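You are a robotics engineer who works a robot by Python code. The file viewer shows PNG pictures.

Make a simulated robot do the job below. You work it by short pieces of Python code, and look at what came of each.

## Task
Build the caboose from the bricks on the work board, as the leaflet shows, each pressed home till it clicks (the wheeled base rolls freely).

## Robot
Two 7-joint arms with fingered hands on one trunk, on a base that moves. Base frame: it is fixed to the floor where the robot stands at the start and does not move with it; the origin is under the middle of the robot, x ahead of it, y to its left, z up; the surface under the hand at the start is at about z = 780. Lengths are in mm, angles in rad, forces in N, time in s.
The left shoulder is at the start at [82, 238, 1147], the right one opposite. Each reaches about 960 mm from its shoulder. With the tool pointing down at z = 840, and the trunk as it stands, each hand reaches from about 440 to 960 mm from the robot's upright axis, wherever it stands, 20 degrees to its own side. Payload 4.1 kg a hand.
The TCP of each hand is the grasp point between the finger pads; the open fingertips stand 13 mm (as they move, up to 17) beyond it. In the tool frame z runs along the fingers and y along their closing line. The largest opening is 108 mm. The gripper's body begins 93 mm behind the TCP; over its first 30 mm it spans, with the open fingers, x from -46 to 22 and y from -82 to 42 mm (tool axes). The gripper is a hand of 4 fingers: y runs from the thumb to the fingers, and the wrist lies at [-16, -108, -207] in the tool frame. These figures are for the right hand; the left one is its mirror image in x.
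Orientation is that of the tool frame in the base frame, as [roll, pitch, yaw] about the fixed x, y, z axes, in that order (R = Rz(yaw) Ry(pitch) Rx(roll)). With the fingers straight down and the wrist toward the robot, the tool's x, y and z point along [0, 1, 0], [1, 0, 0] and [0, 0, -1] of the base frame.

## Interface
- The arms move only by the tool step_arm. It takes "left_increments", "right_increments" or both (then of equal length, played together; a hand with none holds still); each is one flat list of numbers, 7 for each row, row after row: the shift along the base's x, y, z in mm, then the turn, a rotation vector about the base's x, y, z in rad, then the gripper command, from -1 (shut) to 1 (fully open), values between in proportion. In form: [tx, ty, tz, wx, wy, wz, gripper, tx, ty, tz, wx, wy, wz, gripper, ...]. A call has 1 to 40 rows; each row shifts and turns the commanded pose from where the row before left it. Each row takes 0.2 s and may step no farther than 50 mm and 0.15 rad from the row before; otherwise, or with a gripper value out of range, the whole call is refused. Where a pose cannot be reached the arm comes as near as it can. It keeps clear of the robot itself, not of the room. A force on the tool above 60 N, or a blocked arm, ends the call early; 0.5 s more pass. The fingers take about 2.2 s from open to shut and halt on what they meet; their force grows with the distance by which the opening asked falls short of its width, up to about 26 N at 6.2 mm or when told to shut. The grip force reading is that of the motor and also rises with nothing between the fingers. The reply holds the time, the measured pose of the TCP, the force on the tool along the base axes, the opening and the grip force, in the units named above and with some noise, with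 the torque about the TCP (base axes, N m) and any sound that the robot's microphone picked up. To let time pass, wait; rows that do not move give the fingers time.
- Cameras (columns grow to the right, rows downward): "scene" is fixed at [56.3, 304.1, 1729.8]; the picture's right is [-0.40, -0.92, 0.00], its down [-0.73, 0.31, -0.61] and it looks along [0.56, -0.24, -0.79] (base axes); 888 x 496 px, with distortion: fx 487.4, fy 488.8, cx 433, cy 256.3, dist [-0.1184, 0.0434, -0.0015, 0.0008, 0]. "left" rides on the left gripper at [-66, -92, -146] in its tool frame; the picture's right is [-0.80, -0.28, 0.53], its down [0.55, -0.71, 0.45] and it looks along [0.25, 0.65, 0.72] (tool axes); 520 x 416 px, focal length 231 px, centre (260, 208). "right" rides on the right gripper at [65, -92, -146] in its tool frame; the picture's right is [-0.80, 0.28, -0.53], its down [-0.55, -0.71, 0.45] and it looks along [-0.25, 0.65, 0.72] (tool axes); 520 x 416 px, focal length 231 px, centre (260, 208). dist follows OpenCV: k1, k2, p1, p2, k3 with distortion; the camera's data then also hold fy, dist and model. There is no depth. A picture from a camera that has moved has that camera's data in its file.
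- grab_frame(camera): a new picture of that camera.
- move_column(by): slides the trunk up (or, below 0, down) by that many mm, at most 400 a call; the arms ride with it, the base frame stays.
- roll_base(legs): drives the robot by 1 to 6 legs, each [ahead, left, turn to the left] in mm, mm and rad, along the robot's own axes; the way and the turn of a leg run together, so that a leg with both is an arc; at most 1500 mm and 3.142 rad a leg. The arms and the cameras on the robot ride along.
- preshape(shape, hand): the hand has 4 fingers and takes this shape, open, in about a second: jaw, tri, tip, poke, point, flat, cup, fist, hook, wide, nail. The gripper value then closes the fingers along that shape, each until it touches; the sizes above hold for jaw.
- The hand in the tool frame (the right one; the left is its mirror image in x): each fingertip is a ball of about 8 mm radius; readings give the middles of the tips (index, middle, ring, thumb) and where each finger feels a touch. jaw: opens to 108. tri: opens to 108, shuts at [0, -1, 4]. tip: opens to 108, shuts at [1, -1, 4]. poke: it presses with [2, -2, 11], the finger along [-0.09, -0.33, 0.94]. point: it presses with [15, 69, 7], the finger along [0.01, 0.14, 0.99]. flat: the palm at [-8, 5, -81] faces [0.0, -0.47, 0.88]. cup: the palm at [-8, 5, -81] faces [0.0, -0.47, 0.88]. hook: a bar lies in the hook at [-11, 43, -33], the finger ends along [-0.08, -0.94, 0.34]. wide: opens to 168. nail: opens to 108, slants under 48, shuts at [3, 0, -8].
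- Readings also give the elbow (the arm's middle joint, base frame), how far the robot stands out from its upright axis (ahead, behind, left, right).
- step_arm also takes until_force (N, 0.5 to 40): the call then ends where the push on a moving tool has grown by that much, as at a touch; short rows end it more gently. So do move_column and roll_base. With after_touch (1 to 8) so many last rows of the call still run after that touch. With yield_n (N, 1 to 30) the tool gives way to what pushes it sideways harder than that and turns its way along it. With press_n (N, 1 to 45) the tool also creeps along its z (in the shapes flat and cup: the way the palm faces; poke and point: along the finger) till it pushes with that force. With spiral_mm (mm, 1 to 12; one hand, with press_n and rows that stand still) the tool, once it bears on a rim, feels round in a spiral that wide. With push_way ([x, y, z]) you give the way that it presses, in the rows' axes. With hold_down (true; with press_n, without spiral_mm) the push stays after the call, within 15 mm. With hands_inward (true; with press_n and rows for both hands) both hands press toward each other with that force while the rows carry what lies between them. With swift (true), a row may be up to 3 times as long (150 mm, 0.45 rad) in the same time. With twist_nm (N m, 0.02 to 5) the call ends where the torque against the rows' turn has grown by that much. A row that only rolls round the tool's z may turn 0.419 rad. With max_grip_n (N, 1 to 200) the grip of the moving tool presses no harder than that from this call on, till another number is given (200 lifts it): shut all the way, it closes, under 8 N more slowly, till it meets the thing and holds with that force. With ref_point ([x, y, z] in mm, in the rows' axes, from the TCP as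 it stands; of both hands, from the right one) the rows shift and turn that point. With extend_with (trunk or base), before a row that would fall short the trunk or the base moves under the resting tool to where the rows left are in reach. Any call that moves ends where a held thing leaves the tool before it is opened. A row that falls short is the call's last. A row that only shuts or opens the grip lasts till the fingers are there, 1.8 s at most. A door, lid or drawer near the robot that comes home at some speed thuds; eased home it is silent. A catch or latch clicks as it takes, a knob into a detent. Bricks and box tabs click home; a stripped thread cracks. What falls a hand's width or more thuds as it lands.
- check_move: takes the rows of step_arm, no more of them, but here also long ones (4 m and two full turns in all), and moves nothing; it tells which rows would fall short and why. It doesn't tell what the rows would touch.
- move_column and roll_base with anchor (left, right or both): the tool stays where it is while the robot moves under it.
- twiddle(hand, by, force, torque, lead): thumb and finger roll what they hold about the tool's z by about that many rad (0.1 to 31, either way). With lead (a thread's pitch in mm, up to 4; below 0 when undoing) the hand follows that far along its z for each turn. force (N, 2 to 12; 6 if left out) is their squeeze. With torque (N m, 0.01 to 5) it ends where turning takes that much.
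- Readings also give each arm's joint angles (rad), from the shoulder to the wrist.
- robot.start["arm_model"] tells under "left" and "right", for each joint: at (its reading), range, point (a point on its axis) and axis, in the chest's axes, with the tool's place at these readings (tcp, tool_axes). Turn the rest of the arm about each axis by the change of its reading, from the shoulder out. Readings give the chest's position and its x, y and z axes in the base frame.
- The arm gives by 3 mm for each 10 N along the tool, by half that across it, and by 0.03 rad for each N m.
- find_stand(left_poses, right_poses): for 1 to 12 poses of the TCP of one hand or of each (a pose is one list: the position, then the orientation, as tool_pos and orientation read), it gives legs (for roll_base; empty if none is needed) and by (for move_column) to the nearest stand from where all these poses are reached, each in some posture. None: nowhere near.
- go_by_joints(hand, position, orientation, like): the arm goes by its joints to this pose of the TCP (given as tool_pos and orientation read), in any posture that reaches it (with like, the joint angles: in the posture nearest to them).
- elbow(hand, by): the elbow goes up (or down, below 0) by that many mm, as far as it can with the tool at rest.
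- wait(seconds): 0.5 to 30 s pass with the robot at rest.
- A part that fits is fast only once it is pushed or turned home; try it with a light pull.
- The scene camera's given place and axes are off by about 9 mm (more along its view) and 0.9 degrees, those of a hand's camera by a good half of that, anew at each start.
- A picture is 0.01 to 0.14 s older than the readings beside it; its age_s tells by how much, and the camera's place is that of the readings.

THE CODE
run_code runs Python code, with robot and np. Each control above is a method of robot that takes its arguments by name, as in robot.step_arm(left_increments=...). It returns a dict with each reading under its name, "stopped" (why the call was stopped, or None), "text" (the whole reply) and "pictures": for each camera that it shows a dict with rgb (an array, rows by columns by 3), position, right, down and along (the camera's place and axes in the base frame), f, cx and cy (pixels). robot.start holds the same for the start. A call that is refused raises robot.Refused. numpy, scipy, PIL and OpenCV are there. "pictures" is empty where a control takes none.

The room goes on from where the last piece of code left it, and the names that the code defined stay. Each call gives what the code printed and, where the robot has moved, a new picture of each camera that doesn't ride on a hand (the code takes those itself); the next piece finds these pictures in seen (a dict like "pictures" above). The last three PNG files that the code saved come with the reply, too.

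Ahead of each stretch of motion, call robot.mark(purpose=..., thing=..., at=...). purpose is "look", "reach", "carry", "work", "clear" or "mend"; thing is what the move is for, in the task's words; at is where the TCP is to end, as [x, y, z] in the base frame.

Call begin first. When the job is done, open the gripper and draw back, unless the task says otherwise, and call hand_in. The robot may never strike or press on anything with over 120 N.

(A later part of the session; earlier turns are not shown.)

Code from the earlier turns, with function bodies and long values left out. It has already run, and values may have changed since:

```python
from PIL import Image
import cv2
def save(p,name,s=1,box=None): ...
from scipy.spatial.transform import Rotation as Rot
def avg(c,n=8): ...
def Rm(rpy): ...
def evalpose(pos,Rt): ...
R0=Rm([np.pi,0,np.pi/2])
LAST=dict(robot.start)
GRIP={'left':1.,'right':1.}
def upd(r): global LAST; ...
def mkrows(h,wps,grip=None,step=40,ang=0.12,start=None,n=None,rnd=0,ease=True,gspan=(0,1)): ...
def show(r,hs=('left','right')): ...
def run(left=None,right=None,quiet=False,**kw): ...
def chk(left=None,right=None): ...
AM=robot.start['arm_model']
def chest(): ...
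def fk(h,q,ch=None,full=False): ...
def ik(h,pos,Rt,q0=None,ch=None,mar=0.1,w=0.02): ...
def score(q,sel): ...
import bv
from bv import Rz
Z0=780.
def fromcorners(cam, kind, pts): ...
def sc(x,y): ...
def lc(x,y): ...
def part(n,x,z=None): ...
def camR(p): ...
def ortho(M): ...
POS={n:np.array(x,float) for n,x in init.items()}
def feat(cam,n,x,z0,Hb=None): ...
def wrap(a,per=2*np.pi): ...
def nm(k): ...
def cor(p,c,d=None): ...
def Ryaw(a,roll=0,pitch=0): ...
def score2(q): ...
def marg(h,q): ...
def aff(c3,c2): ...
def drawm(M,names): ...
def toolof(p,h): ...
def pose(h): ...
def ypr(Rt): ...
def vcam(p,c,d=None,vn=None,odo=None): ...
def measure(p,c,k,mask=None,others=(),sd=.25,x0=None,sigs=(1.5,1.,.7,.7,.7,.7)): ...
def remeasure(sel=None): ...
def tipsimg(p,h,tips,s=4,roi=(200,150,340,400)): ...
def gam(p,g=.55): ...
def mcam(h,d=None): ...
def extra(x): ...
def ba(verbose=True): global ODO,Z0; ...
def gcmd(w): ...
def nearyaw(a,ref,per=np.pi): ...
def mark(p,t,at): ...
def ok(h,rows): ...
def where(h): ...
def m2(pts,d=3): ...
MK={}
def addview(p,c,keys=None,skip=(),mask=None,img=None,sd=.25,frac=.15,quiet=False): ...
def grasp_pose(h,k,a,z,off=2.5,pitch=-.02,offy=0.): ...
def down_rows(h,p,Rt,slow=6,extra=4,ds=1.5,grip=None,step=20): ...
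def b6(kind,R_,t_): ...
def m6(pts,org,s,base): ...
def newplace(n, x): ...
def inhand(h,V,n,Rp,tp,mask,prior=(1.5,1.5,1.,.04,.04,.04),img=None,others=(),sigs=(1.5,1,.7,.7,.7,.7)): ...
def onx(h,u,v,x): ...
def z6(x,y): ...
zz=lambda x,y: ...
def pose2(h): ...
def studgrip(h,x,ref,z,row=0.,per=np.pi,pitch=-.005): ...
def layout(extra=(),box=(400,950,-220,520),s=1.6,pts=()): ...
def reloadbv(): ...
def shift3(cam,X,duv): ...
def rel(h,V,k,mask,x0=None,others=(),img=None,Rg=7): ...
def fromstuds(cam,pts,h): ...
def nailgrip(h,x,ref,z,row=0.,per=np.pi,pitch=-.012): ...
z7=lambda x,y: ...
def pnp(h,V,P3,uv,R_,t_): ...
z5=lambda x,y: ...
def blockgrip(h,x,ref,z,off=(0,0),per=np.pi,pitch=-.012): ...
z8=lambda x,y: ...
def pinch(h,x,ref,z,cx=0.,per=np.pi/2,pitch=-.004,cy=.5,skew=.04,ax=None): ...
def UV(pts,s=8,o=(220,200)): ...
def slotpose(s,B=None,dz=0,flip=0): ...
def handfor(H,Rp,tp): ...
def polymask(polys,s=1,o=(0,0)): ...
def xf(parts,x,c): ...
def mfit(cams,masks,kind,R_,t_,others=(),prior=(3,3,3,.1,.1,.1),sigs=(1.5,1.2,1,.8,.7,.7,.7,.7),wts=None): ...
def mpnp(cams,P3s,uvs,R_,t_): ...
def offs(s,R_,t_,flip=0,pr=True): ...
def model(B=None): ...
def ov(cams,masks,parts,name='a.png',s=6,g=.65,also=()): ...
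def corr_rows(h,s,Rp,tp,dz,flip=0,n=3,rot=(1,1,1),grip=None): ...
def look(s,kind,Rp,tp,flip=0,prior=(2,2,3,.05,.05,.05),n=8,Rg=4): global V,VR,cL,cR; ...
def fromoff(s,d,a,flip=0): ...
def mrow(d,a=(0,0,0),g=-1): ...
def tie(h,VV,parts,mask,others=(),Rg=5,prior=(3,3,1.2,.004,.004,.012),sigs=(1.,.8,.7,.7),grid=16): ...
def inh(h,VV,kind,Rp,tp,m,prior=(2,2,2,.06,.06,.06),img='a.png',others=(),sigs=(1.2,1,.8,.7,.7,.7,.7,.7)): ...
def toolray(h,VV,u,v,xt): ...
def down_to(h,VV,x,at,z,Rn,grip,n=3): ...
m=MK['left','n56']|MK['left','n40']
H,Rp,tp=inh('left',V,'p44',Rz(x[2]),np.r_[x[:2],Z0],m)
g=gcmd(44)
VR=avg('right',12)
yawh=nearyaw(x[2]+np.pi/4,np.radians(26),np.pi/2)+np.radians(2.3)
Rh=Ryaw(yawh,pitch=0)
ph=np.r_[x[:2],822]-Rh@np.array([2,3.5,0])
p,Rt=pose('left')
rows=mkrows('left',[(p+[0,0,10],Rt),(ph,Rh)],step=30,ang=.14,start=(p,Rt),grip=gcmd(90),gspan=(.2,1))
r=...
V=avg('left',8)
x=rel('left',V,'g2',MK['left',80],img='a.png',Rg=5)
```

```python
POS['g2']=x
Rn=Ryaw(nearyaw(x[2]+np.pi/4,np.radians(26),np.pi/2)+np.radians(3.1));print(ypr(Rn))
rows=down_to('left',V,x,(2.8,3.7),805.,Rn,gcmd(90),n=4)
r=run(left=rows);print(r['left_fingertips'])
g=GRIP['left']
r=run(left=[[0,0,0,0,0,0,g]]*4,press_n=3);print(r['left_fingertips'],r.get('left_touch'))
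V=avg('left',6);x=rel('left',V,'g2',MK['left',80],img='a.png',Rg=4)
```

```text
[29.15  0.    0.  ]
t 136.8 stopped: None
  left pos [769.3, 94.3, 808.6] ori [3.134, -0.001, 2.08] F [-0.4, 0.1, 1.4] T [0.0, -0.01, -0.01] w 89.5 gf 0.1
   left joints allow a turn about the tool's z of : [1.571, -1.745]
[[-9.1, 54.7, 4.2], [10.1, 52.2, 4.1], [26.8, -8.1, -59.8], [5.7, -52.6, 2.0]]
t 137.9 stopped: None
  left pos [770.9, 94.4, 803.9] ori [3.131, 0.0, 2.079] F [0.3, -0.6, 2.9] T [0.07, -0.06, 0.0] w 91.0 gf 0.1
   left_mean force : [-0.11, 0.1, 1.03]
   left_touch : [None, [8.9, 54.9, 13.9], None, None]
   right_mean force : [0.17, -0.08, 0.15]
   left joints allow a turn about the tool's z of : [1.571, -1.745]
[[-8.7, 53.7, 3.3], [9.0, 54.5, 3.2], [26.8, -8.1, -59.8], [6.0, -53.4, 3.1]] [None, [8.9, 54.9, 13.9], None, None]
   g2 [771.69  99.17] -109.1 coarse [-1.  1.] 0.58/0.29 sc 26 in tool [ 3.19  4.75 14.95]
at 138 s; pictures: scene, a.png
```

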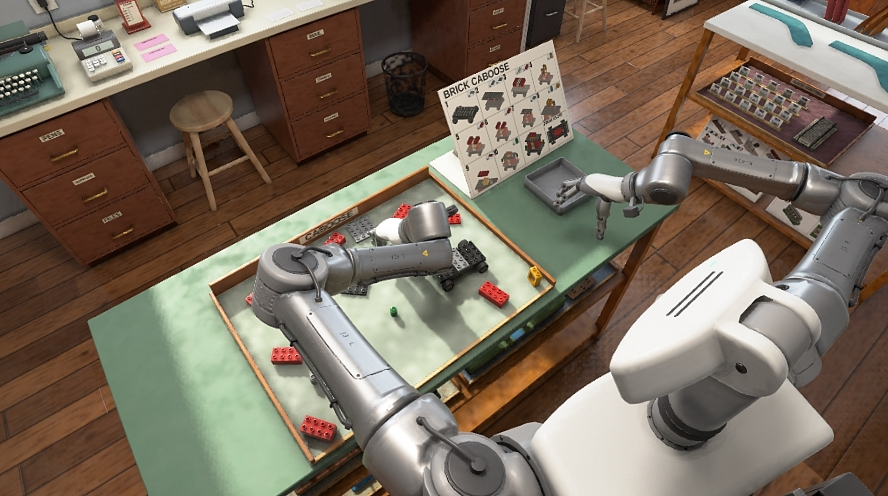

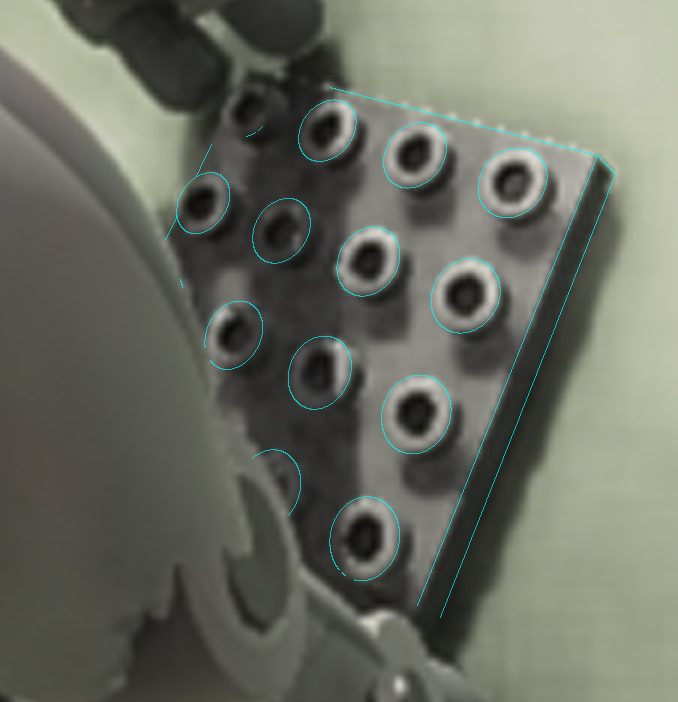

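```python
r=run(left=[[0,0,0,0,0,0,gcmd(84)],[0,0,0,0,0,0,gcmd(70)]],max_grip_n=4);print(r['left_fingertips'],r.get('left_touch'))
V=avg('left',6);m=MK['left',80]
H,Rp,tp=inh('left',V,'p44',Rz(x[2]),np.r_[x[:2],Z0],m)
```

```text
t 139.0 stopped: None
  left pos [769.4, 92.8, 806.4] ori [3.134, 0.003, 2.078] F [0.2, -1.7, 6.3] T [0.03, 0.07, 0.07] w 78.1 gf 0.0
   left_mean force : [0.23, -0.06, 4.73]
   right_mean force : [0.1, -0.18, -0.15]
   left joints allow a turn about the tool's z of : [1.571, -1.745]
[[-8.9, 47.2, 4.6], [11.0, 48.4, 4.0], [27.3, -6.9, -66.6], [5.1, -43.7, 2.6]] None
  mfit d [ 1.26  0.61  0.18 -0.26 -0.06 -0.17] sd [0.09 0.12 0.15 0.22 0.24 0.14] sc [27] last 0.09
  world [772.95  99.78 789.16] [   0.15   -0.23 -109.26] in tool [ 3.6   6.27 15.86] tilt about tool x,y [ 0.49 -0.27]
at 139 s; pictures: scene, a.png
```

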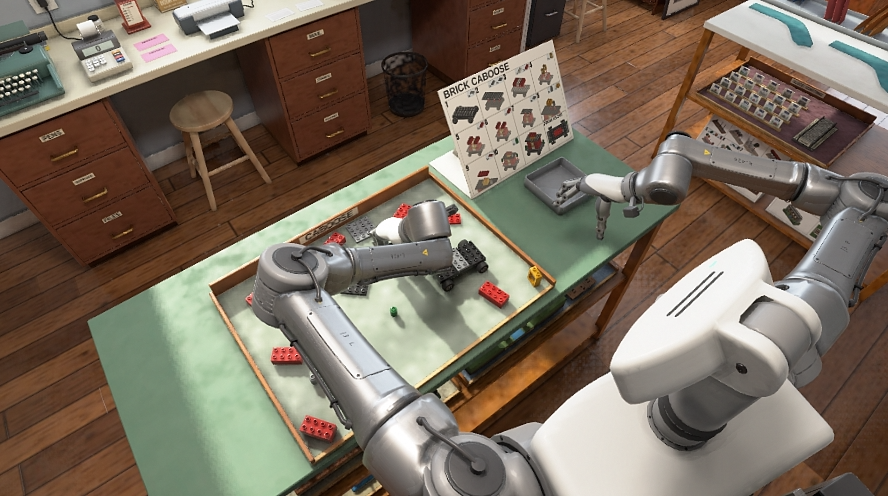

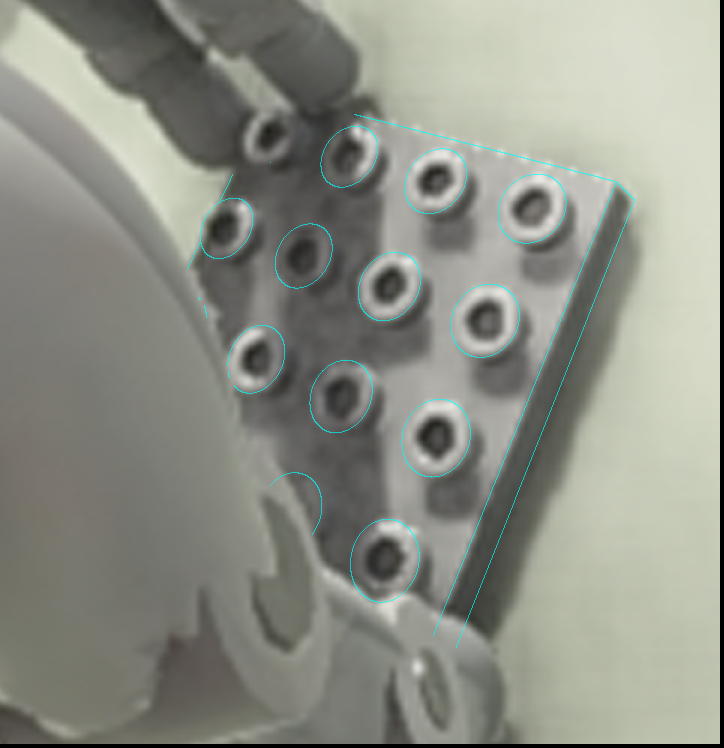

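```python
g=gcmd(70)
r=run(left=[[0,0,2,0,0,0,g],[0,0,4,0,0,0,g],[0,0,5,0,0,0,g]]);print(r['left_fingertips'],r.get('left_touch'))
V=avg('left',6);VR=avg('right',6);p,Rt=toolof(V,'left')
x=rel('left',V,'g2',m,x0=np.r_[tp[:2],x[2]],Rg=7,img='a.png')
save(gam(VR,.6),'r.png',10,(50,30,160,110))
```

```text
t 140.5 stopped: stopped in row 3 (left hand): the held thing left the tool; the commanded pose is now the measured one
  left pos [769.8, 94.7, 812.9] ori [3.134, 0.001, 2.078] F [-1.2, 0.2, -0.3] T [-0.02, -0.03, 0.0] w 70.2 gf 0.1
   left joints allow a turn about the tool's z of : [1.571, -1.745]
   stopped in row 3 (left hand) : the held thing left the tool; the commanded pose is now the measured one
[[-10.4, 42.7, 4.1], [9.6, 43.4, 3.6], [27.0, -7.9, -60.4], [5.1, -42.8, 2.8]] None
   g2 [771.57  98.22] -111.3 coarse [2. 2.] 0.32/0.16 sc 27 in tool [ 1.72  3.28 22.92]
at 140 s; pictures: scene, a.png, r.png
```

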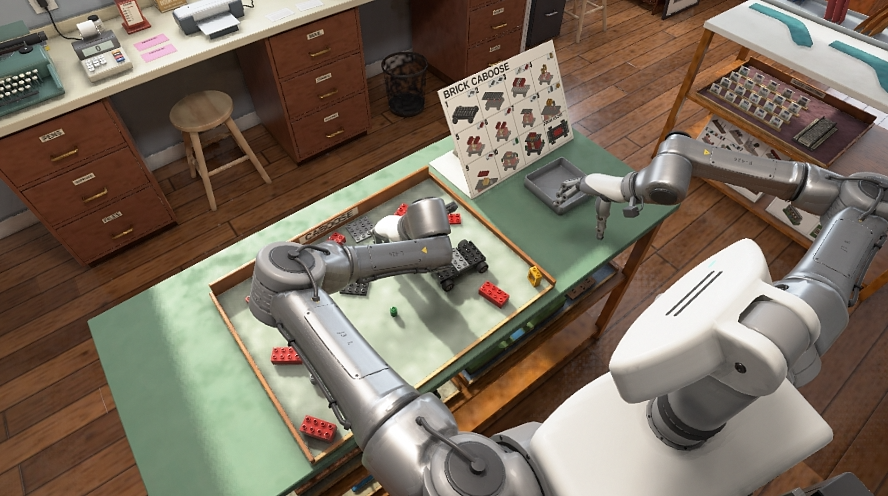

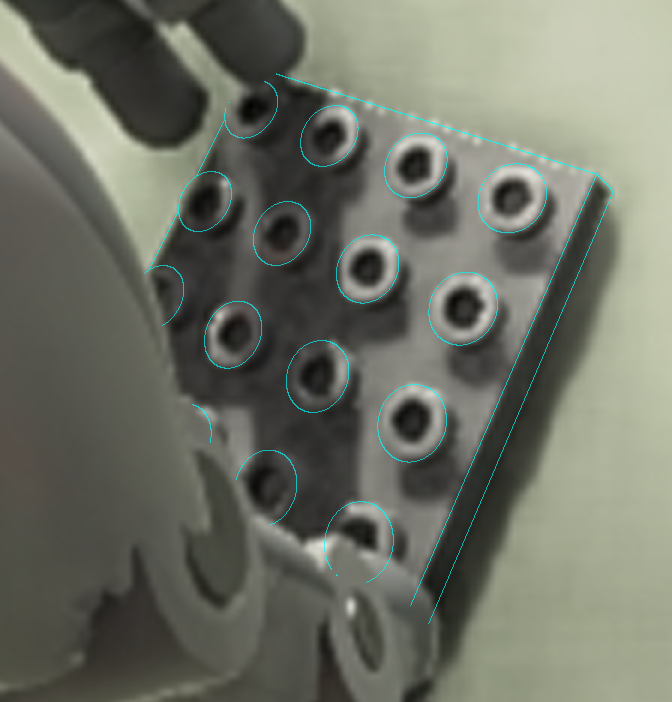

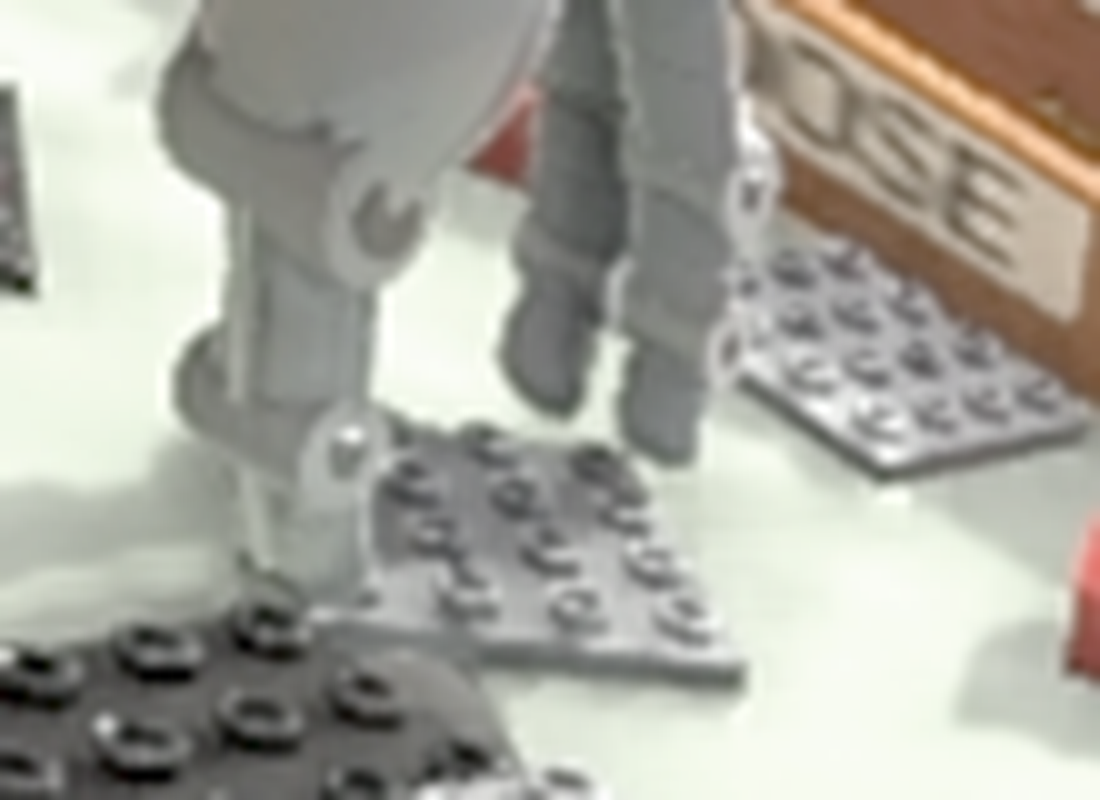

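```python
POS['g2']=x
V=avg('left',24);VR=avg('right',24)
def tipsin(cam,X,roi,s,rad=8):
    im=np.array(Image.fromarray(cam['rgb']).crop(roi).resize(((roi[2]-roi[0])*s,(roi[3]-roi[1])*s),Image.BICUBIC))
    for x_ in X:
        d=x_-cam['position'];d/=np.linalg.norm(d);a=np.cross(d,[0,0,1.]);a/=np.linalg.norm(a);b=np.cross(d,a);t=np.linspace(0,2*np.pi,40)
        c=bv.proj(cam,x_+rad*(np.cos(t)[:,None]*a+np.sin(t)[:,None]*b));cv2.polylines(im,[((c-roi[:2]+.5)*s).round().astype(np.int32)],True,(255,255,0),1)
        c=bv.proj(cam,np.array([x_,x_-[0,0,12]]));cv2.polylines(im,[((c-roi[:2]+.5)*s).round().astype(np.int32)],False,(255,0,0),1)
    return im
p,Rt=toolof(V,'left');X=p+np.array(LAST['left_fingertips'])[[0,1,3]]@Rt.T
mRR=polymask([[(150,0),(170,420),(250,600),(390,620),(400,280),(500,250),(510,420),(700,480),(780,200),(760,0)]],10,(50,30))
cR=tie('right',VR,[part('g2',x)],mRR,others=model(),Rg=3,prior=(3,3,1,.002,.002,.004))
save(tipsin(gam(cR,.8),X,(65,45,135,100),20),'r.png')
save(tipsin(gam(cor(V,'left'),.7),X,(230,185,300,250),14),'a.png')
save(tipsin(gam(cor(V,'left'),.7),X,(240,280,310,345),14),'b.png')
```

```text
tie right [ 1.76  5.33 -0.64  0.01 -0.01 -0.01] sc 33 coarse [-1. -2.] 0.51/0.36
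at 140 s; pictures: r.png, a.png, b.png
```

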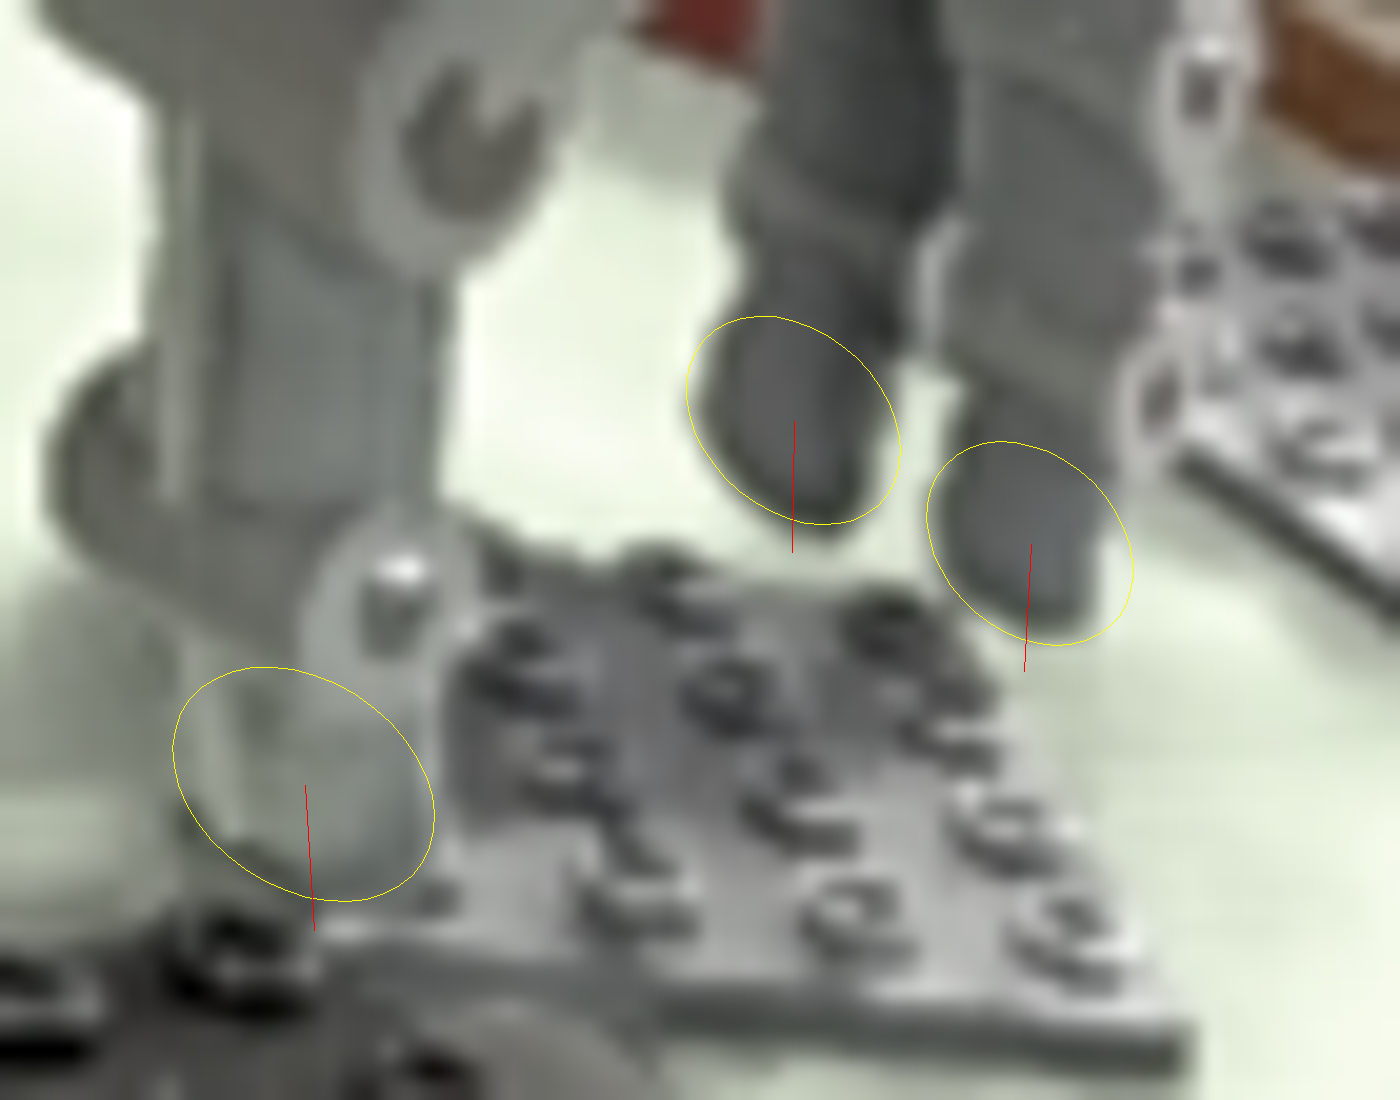

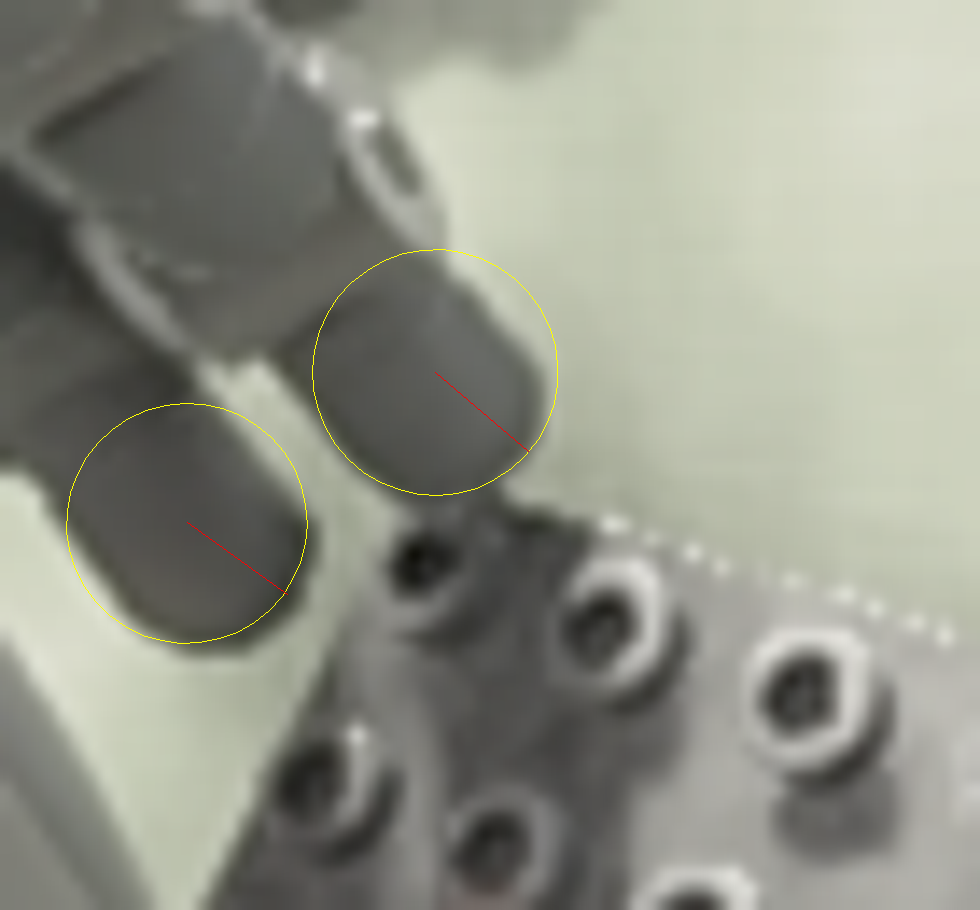

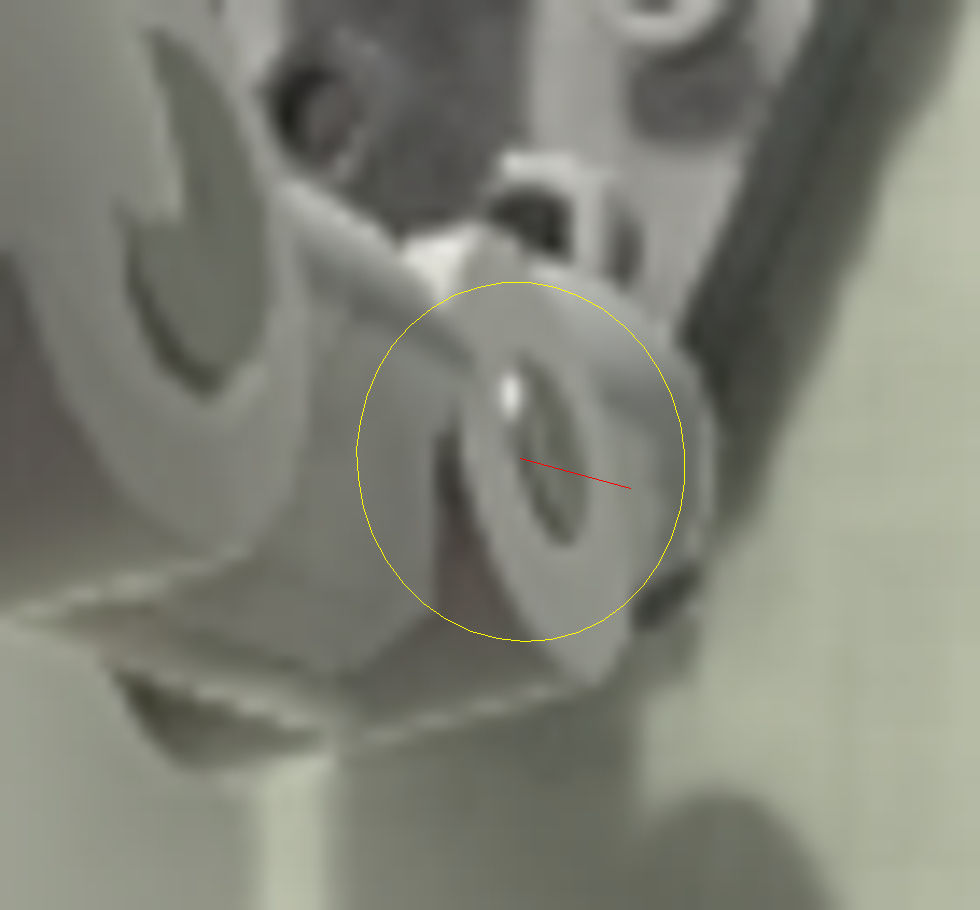

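```python
print(R0)
S=avg('scene',4);save(gam(S,.8),'s.png',6,(340,170,500,300));save(gam(S,.8),'b.png',8,(560,140,700,260))
```

```text
[[ 0.  1.  0.]
 [ 1. -0. -0.]
 [ 0.  0. -1.]]
at 140 s; pictures: s.png, b.png
```

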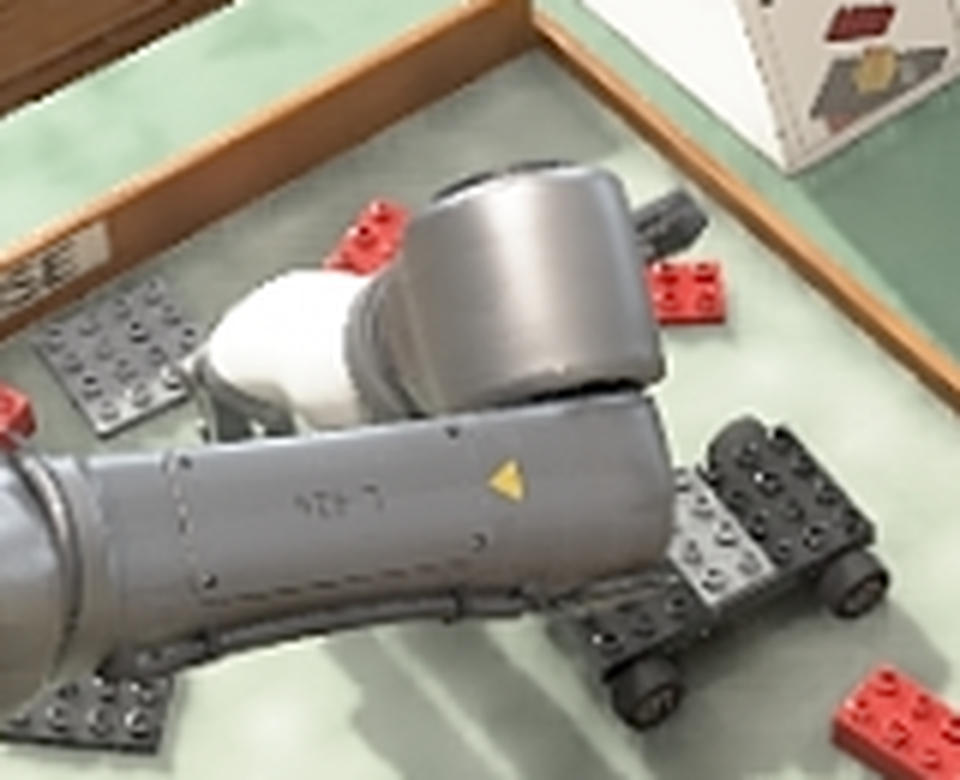

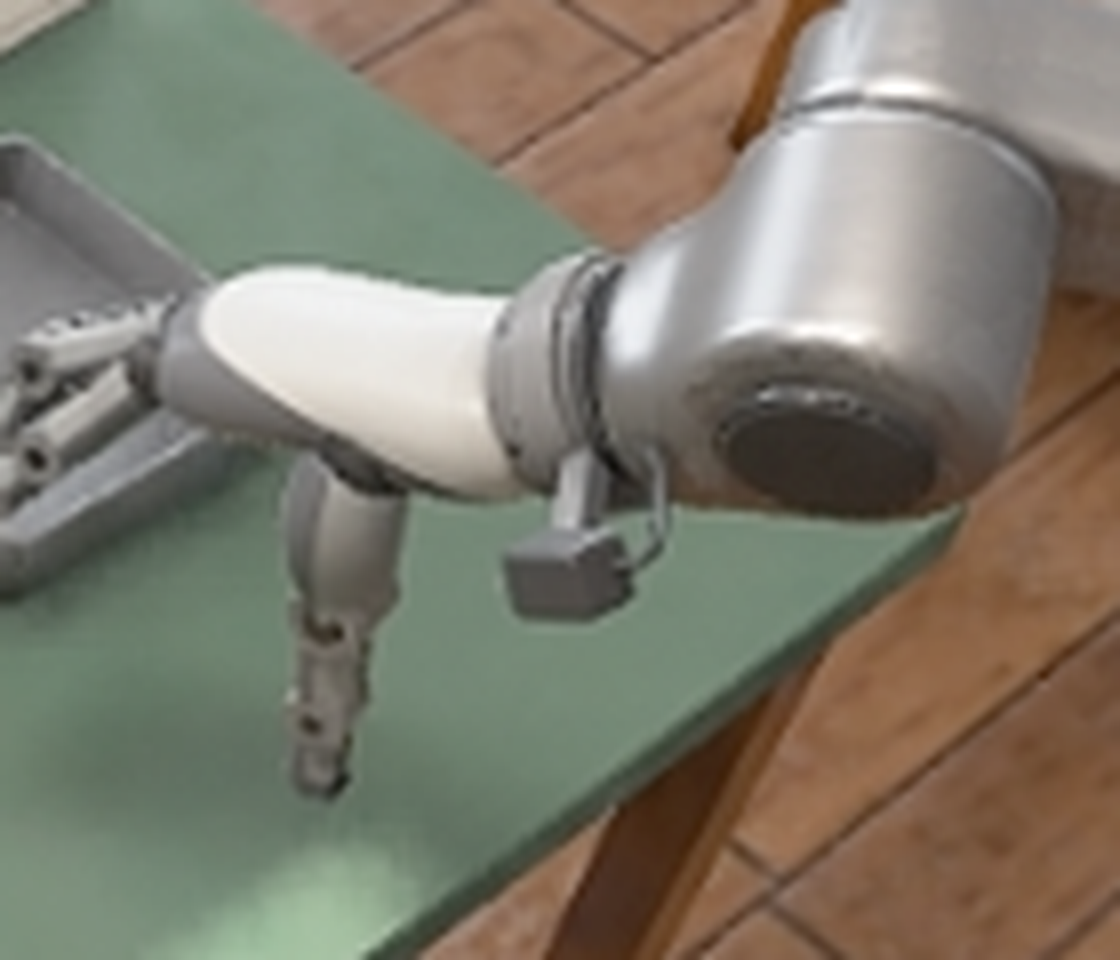

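```python
rng=np.random.default_rng(1)
def allik(h,pos,Rt,n=25):
    rg=np.array(AM[h]['range']);sol=[]
    for i in range(n):
        q0=np.array(LAST[h+'_joint angles']) if i==0 else rng.uniform(rg[:,0]+.2,rg[:,1]-.2)
        q,e1,e2=ik(h,pos,Rt,q0,w=.003)
        if e1<1.5 and e2<.01:
            p_,R_,pts,axs=fk(h,q,None,True);mar=np.minimum(q-rg[:,0],rg[:,1]-q).min()
            sol.append((mar,q,pts[3],axs[5]))
    return sol
def rep(h,name,pos,yaw,psi=60):
    Rt=Ryaw(np.radians(yaw),roll=np.radians(psi)*(1 if h=='left' else -1));sol=[s for s in allik(h,np.array(pos,float),Rt) if s[2][2]>930]
    out=[]
    for sg in(-1,1):
        ss=[s for s in sol if np.sign(s[1][5])==sg]
        if ss: b=max(ss,key=lambda s:s[0]);out.append('m%.2f q%s el%s'%(b[0],np.round(b[1],1),np.round(b[2])))
    print(h,name,yaw,' | '.join(out))
for h,yaws in (('left',(-21,69,159,-111)),('right',(-21,69,159,-111))):
    for y_ in yaws: rep(h,'g2',(772,98,799),y_)
for h in('left','right'):
    for y_ in(8.5,188.5):
        rep(h,'deckL',(677,30,832),y_);rep(h,'deckR',(691,-65,832),y_)
```

```text
left g2 -21 m0.43 q[ 1.6  0.4 -2.1  1.6  0.6 -1.6  1.3] el[ 538.  230. 1137.] | m0.30 q[ 1.6  0.3 -1.8  1.4 -2.6  1.5 -2.2] el[ 538.  217. 1142.]
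left g2 69 
left g2 159 
left g2 -111 m0.73 q[ 1.   1.  -1.4  1.8  1.1 -0.  -1.1] el[ 422.  485. 1046.] | m1.11 q[ 0.7  0.8 -0.9  1.4 -1.1  0.5  0.7] el[381. 458. 940.]
right g2 -21 
right g2 69 m0.73 q[ 1.2  0.3 -1.6  1.5 -0.1 -1.1  0.6] el[ 503. -264.  998.] | m0.10 q[ 1.9  0.  -2.3  1.4 -2.8  0.9 -1.9] el[ 501.  -80. 1219.]
right g2 159 m0.28 q[ 1.1  0.3 -0.8  0.8  2.1 -1.3 -2.7] el[ 505. -243. 1002.] | m0.54 q[ 1.3  0.3 -2.   0.6  0.2  1.3 -0.2] el[ 519. -236. 1038.]
right g2 -111 
left deckL 8.5 m0.34 q[ 1.8 -0.  -2.2  1.5  1.5 -1.7  1.6] el[ 501.   65. 1200.] | m0.33 q[ 1.8 -0.1 -2.2  1.  -1.7  1.6 -2. ] el[ 494.   51. 1193.]
left deckR 8.5 m0.17 q[ 1.7 -0.2 -2.1  1.   1.4 -1.8  1.3] el[ 471.   14. 1126.] | m0.12 q[ 1.7 -0.3 -1.9  0.5 -2.   1.8 -2.3] el[ 459.   -1. 1115.]
left deckL 188.5 m0.40 q[ 0.9  0.6 -0.7  1.3  2.1 -1.6 -2.6] el[456. 382. 971.] | m0.57 q[ 1.   0.7 -1.3  1.  -0.6  1.4  0. ] el[ 474.  387. 1011.]
left deckR 188.5 m0.44 q[ 1.   0.4 -0.7  1.2  2.  -1.5 -2.6] el[480. 305. 967.] | m0.69 q[ 1.2  0.5 -1.5  0.9 -0.4  1.3 -0. ] el[ 508.  315. 1033.]
right deckL 8.5 m0.31 q[ 1.8 -0.  -2.1  1.5  1.2 -1.7  1.5] el[ 500.  -70. 1183.] | m0.30 q[ 1.8 -0.1 -1.9  1.1 -2.1  1.7 -2.1] el[ 498.  -65. 1171.]
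right deckR 8.5 m0.10 q[ 1.6  0.3 -2.   1.7  0.8 -1.9  1.4] el[ 536. -204. 1132.] | m0.19 q[ 2.  -0.  -2.4  1.3 -1.8  1.3 -1.8] el[ 485.  -56. 1244.]
right deckL 188.5 m0.15 q[ 1.6  0.2 -2.4  0.6 -2.7 -1.7  2.8] el[ 534. -180. 1142.] | m0.34 q[ 1.3  0.4 -1.9  0.7 -0.2  1.7 -0.3] el[ 524. -275. 1063.]
right deckR 188.5 m0.10 q[ 1.6  0.3 -2.5  0.6 -2.7 -1.9  2.7] el[ 537. -227. 1135.] | m0.20 q[ 1.3  0.5 -1.9  0.6 -0.2  1.8 -0.4] el[ 517. -320. 1063.]
at 140 s; pictures: none, as the robot has not moved
```

```python
x=POS['g2'];D=np.radians
def Rlean(yaw,psi,tw=0.):
    return Ryaw(yaw,roll=psi)@Rot.from_rotvec([0,0,tw]).as_matrix()
Rh=Rlean(x[2],D(60))
ph=np.r_[x[:2],826.]
p,Rt=pose('left')
wps=[(p+[0,0,22],Ryaw(D(5))),(ph+[0,0,22],Rlean(D(-45),D(14))),(ph+[0,0,18],Rlean(D(-85),D(40))),(ph,Rh)]
rows=mkrows('left',wps,step=40,ang=.145,start=(p,Rt),grip=gcmd(90))
print(len(rows),np.linalg.norm(rows[:,3:6],axis=1).max())
rr=robot.check_move(left_increments=[float(v) for v in rows.ravel()]);print(rr['text'])
# follow my own IK along the path
q=np.array(LAST['left_joint angles']);P=p.copy();Rr=Rt.copy()
for i,w in enumerate(rows):
    P=P+w[:3];Rr=Rot.from_rotvec(w[3:6]).as_matrix()@Rr;q,e1,e2=ik('left',P,Rr,q)
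    if i%2==0 or i==len(rows)-1: print(i,np.round(q,2),round(e1,1),'cam',np.round(P+Rr@[-66,-92,-146]),'el',np.round(fk('left',q,None,True)[2][3]))
```

```text
20 0.14352150626269408
every row is in reach
left fingertips at the last pose, as now bent (base frame): [[754.0, 59.0, 817.0], [764.0, 55.0, 834.0], [738.0, 120.0, 881.0], [792.0, 137.0, 830.0]]
0 [ 1.46  0.68 -1.75  1.75  0.83 -1.32  2.06] 0.0 cam [712.  -4. 961.] el [ 520.  350. 1149.]
2 [ 1.48  0.76 -1.77  1.81  0.77 -1.13  1.84] 0.0 cam [688.  17. 977.] el [ 509.  378. 1165.]
4 [ 1.5   0.81 -1.81  1.83  0.72 -0.97  1.61] 0.0 cam [666.  35. 977.] el [ 504.  391. 1177.]
6 [ 1.53  0.84 -1.86  1.83  0.68 -0.81  1.38] 0.0 cam [649.  57. 975.] el [ 499.  398. 1191.]
8 [ 1.58  0.85 -1.94  1.82  0.69 -0.63  1.14] 0.0 cam [638.  83. 974.] el [ 496.  400. 1208.]
10 [ 1.57  0.88 -1.96  1.83  0.54 -0.52  0.98] 0.0 cam [625. 110. 959.] el [ 491.  410. 1206.]
12 [ 1.51  0.92 -1.94  1.82  0.32 -0.43  0.86] 0.0 cam [617. 139. 938.] el [ 483.  428. 1189.]
14 [ 1.43  0.95 -1.9   1.8   0.11 -0.31  0.72] 0.0 cam [618. 170. 918.] el [ 474.  445. 1170.]
16 [ 1.22  0.99 -1.69  1.73 -0.13 -0.13  0.55] 0.0 cam [628. 204. 885.] el [ 449.  473. 1112.]
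18 [ 0.97  0.96 -1.42  1.61 -0.26  0.13  0.28] 0.0 cam [650. 236. 849.] el [ 419.  487. 1045.]
19 [ 0.93  0.95 -1.37  1.58 -0.28  0.2   0.21] 0.0 cam [656. 242. 842.] el [ 414.  487. 1033.]
at 140 s; pictures: scene
```

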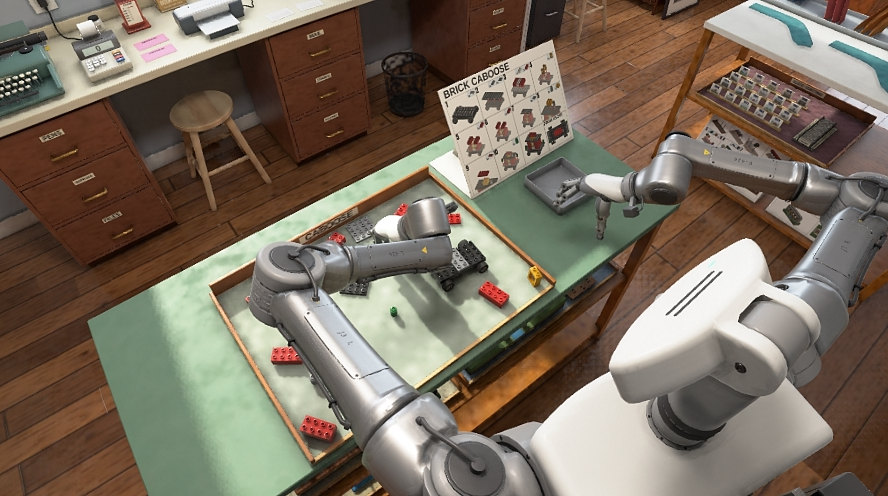

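```python
_,_,pts,axs=fk('left',np.array(LAST['left_joint angles']),None,True);print('now',pts[4:],axs[5])
_,_,pts,axs=fk('left',q,None,True);print('end',pts[4:],axs[5])
if abs(axs[5][2])<.6:
    mark('mend','grey 4x4 plate',[ph[0],ph[1],800])
    r=run(left=rows)
    r=upd(robot.preshape(shape='tip',hand='left'));GRIP['left']=1.;show(r,['left']);print(r['left_fingertips'],r['left_joint angles'])
    V=avg('left',8);VR=avg('right',8);save(V,'l.png',2);save(gam(VR,.7),'r.png',5,(0,0,200,180))
```

```text
now [[ 569.89  257.76 1092.97]
 [ 661.77   54.84 1022.34]
 [ 691.1    71.    978.78]] [-0.84  0.12 -0.52]
end [[496.59 435.56 980.15]
 [647.16 260.02 946.69]
 [670.55 215.41 924.73]] [-0.29  0.29 -0.91]
at 140 s; pictures: none, as the robot has not moved
```

```python
mark('mend','grey 4x4 plate',[ph[0],ph[1],800])
r=run(left=rows)
if r['stopped'] is None:
    r=upd(robot.preshape(shape='tip',hand='left'));GRIP['left']=1.;show(r,['left']);print(r['left_fingertips'],r['left_joint angles'])
V=avg('left',8);VR=avg('right',8);save(V,'l.png',2);save(gam(VR,.7),'r.png',5,(0,0,200,180))
```

```text
t 145.6 stopped: None
  left pos [769.6, 97.8, 828.7] ori [-3.138, -1.041, -0.373] F [-0.6, -0.2, 0.3] T [0.0, 0.04, 0.01] w 91.3 gf 0.0
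   left joints allow a turn about the tool's z of : [3.84, -1.745]
t 146.5 stopped: None
  left pos [769.7, 98.1, 828.2] ori [-3.138, -1.041, -0.373] F [0.5, 0.2, -0.2] T [0.01, -0.01, 0.01] w 104.8 gf 0.1
[[0.2, 61.2, 3.6], [8.8, -3.4, -45.8], [27.0, -7.9, -60.4], [7.0, -60.9, 2.3]] [0.939, 0.955, -1.374, 1.587, -0.297, 0.195, 0.239]
at 146 s; pictures: scene, l.png, r.png
```

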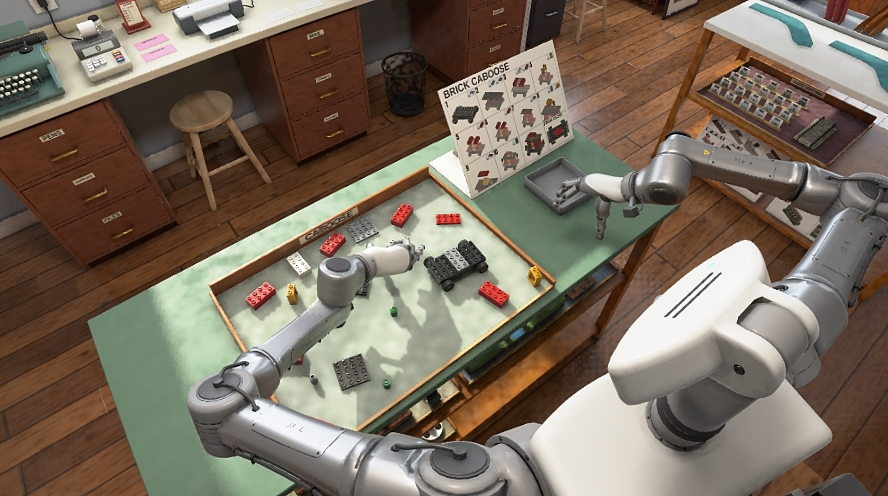

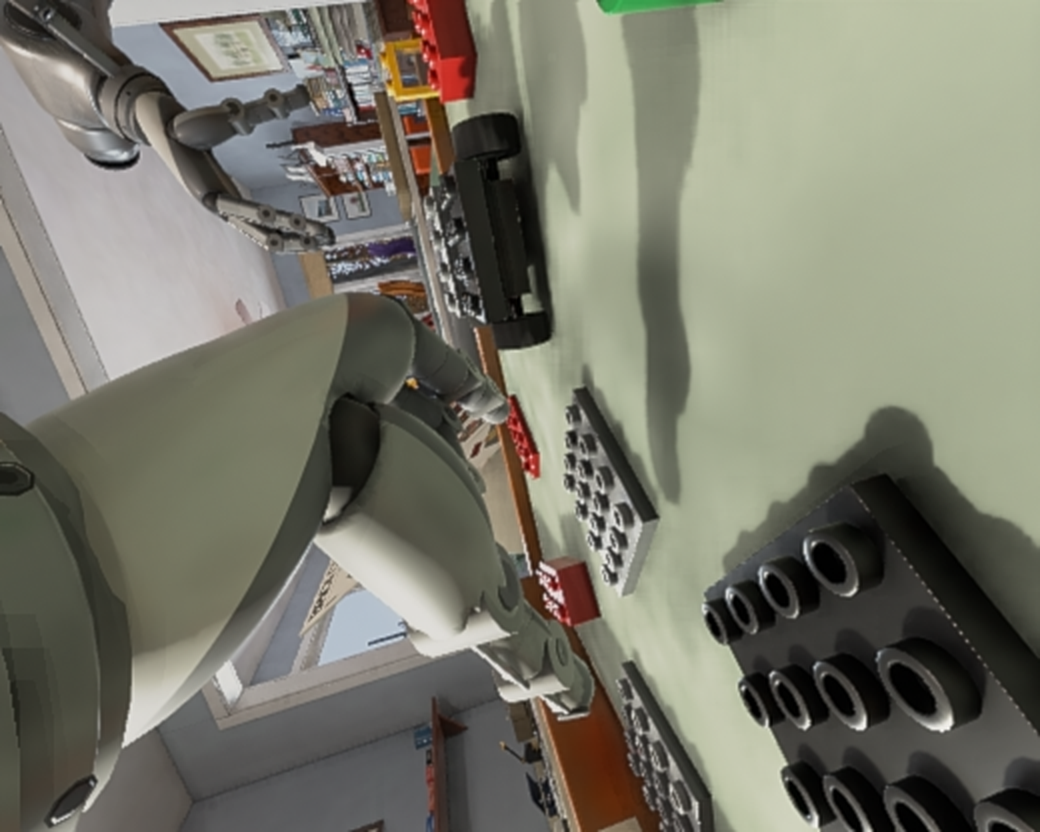

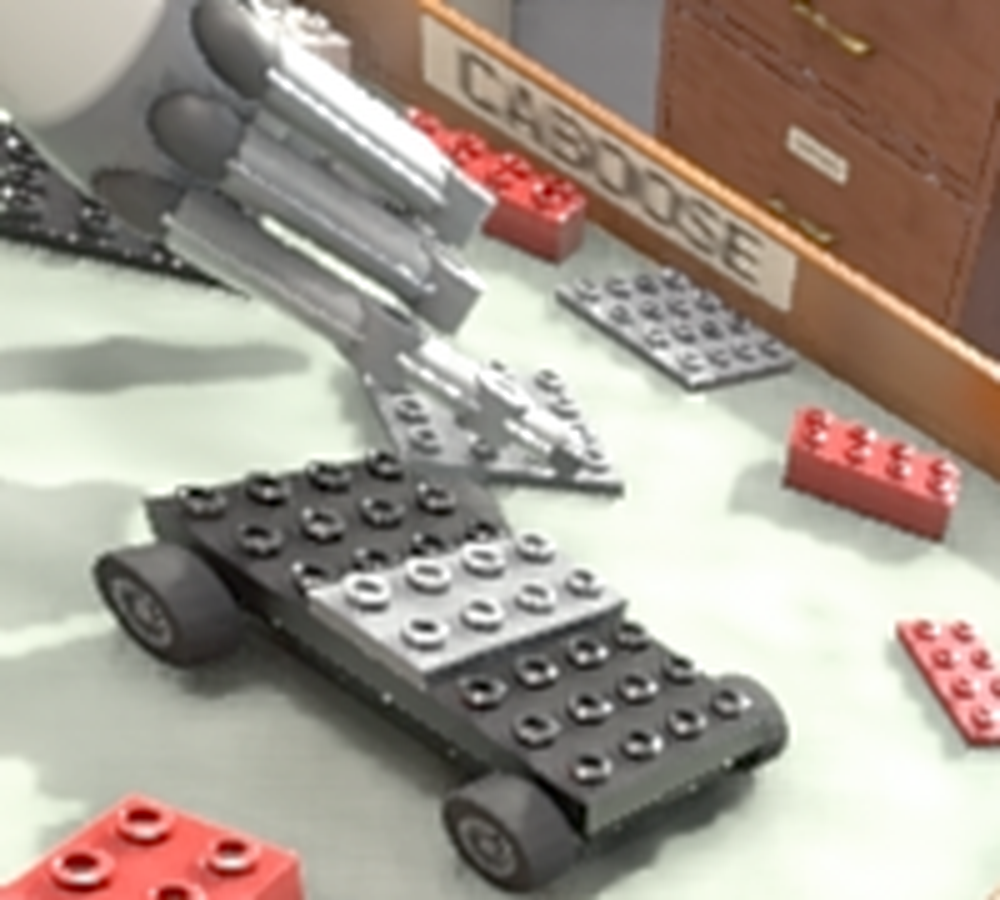

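```python
V=avg('left',16)
mT=MK['left',80].copy()
x=rel('left',V,'g2',mT,Rg=6)
H,Rp,tp=inh('left',V,'p44',Rz(x[2]),np.r_[x[:2],Z0],mT,prior=(3,3,2,.02,.02,.03))
xk=rel('left',V,'k1',mT,Rg=8)
c=cor(V,'left');G0=dict(bv.G)
Rk,tk=mfit([c],[mT],'p44',Rz(xk[2]),np.r_[xk[:2],Z0],prior=(3,3,2,.02,.02,.03),sigs=(3,2,1.5,1,1,.7,.7))
save(bv.overlay(gam(c,.6),[('p44',Rk,tk)],s=5,mask=mT),'b.png');print(tk,bv.G)
save(gam(V,.8),'l.png',10,(100,20,190,140))
```

```text
g2 [776.55  93.38] -111.2 coarse [-2.  2.] 0.67/0.43 sc 23 in tool [-28.88   1.56  24.96]
  mfit d [-0.43  0.52  0.26 -0.21 -0.17  0.04] sd [0.06 0.07 0.03 0.06 0.06 0.08] sc [22] last 0.07
  world [776.11  93.91 789.24] [   0.24   -0.13 -111.17] in tool [-28.95   1.23  24.32] tilt about tool x,y [ -0.04 -49.33]
   k1 [735.92 215.34] -119.3 coarse [ 2. -2.] 0.07/0.07 sc 12 in tool [-70.24 -97.32 -45.99]
  mfit d [ 0.15 -0.24 -0.39 -0.24 -0.07  0.36] sd [0.05 0.03 0.03 0.06 0.04 0.05] sc [12] last 0.05
[736.07 215.1  788.58] {'pitch': 15.92, 'gap': 0.3, 'sr': 4.85, 'sh': 4.3, 'hr': 2.85, 'Hb': np.float64(31.6776348058341), 'wr': 14.0, 'wy0': 35.0, 'wy1': 47.0, 'wx': 48.0, 'GRID': 12}
at 146 s; pictures: a.png, b.png, l.png
```

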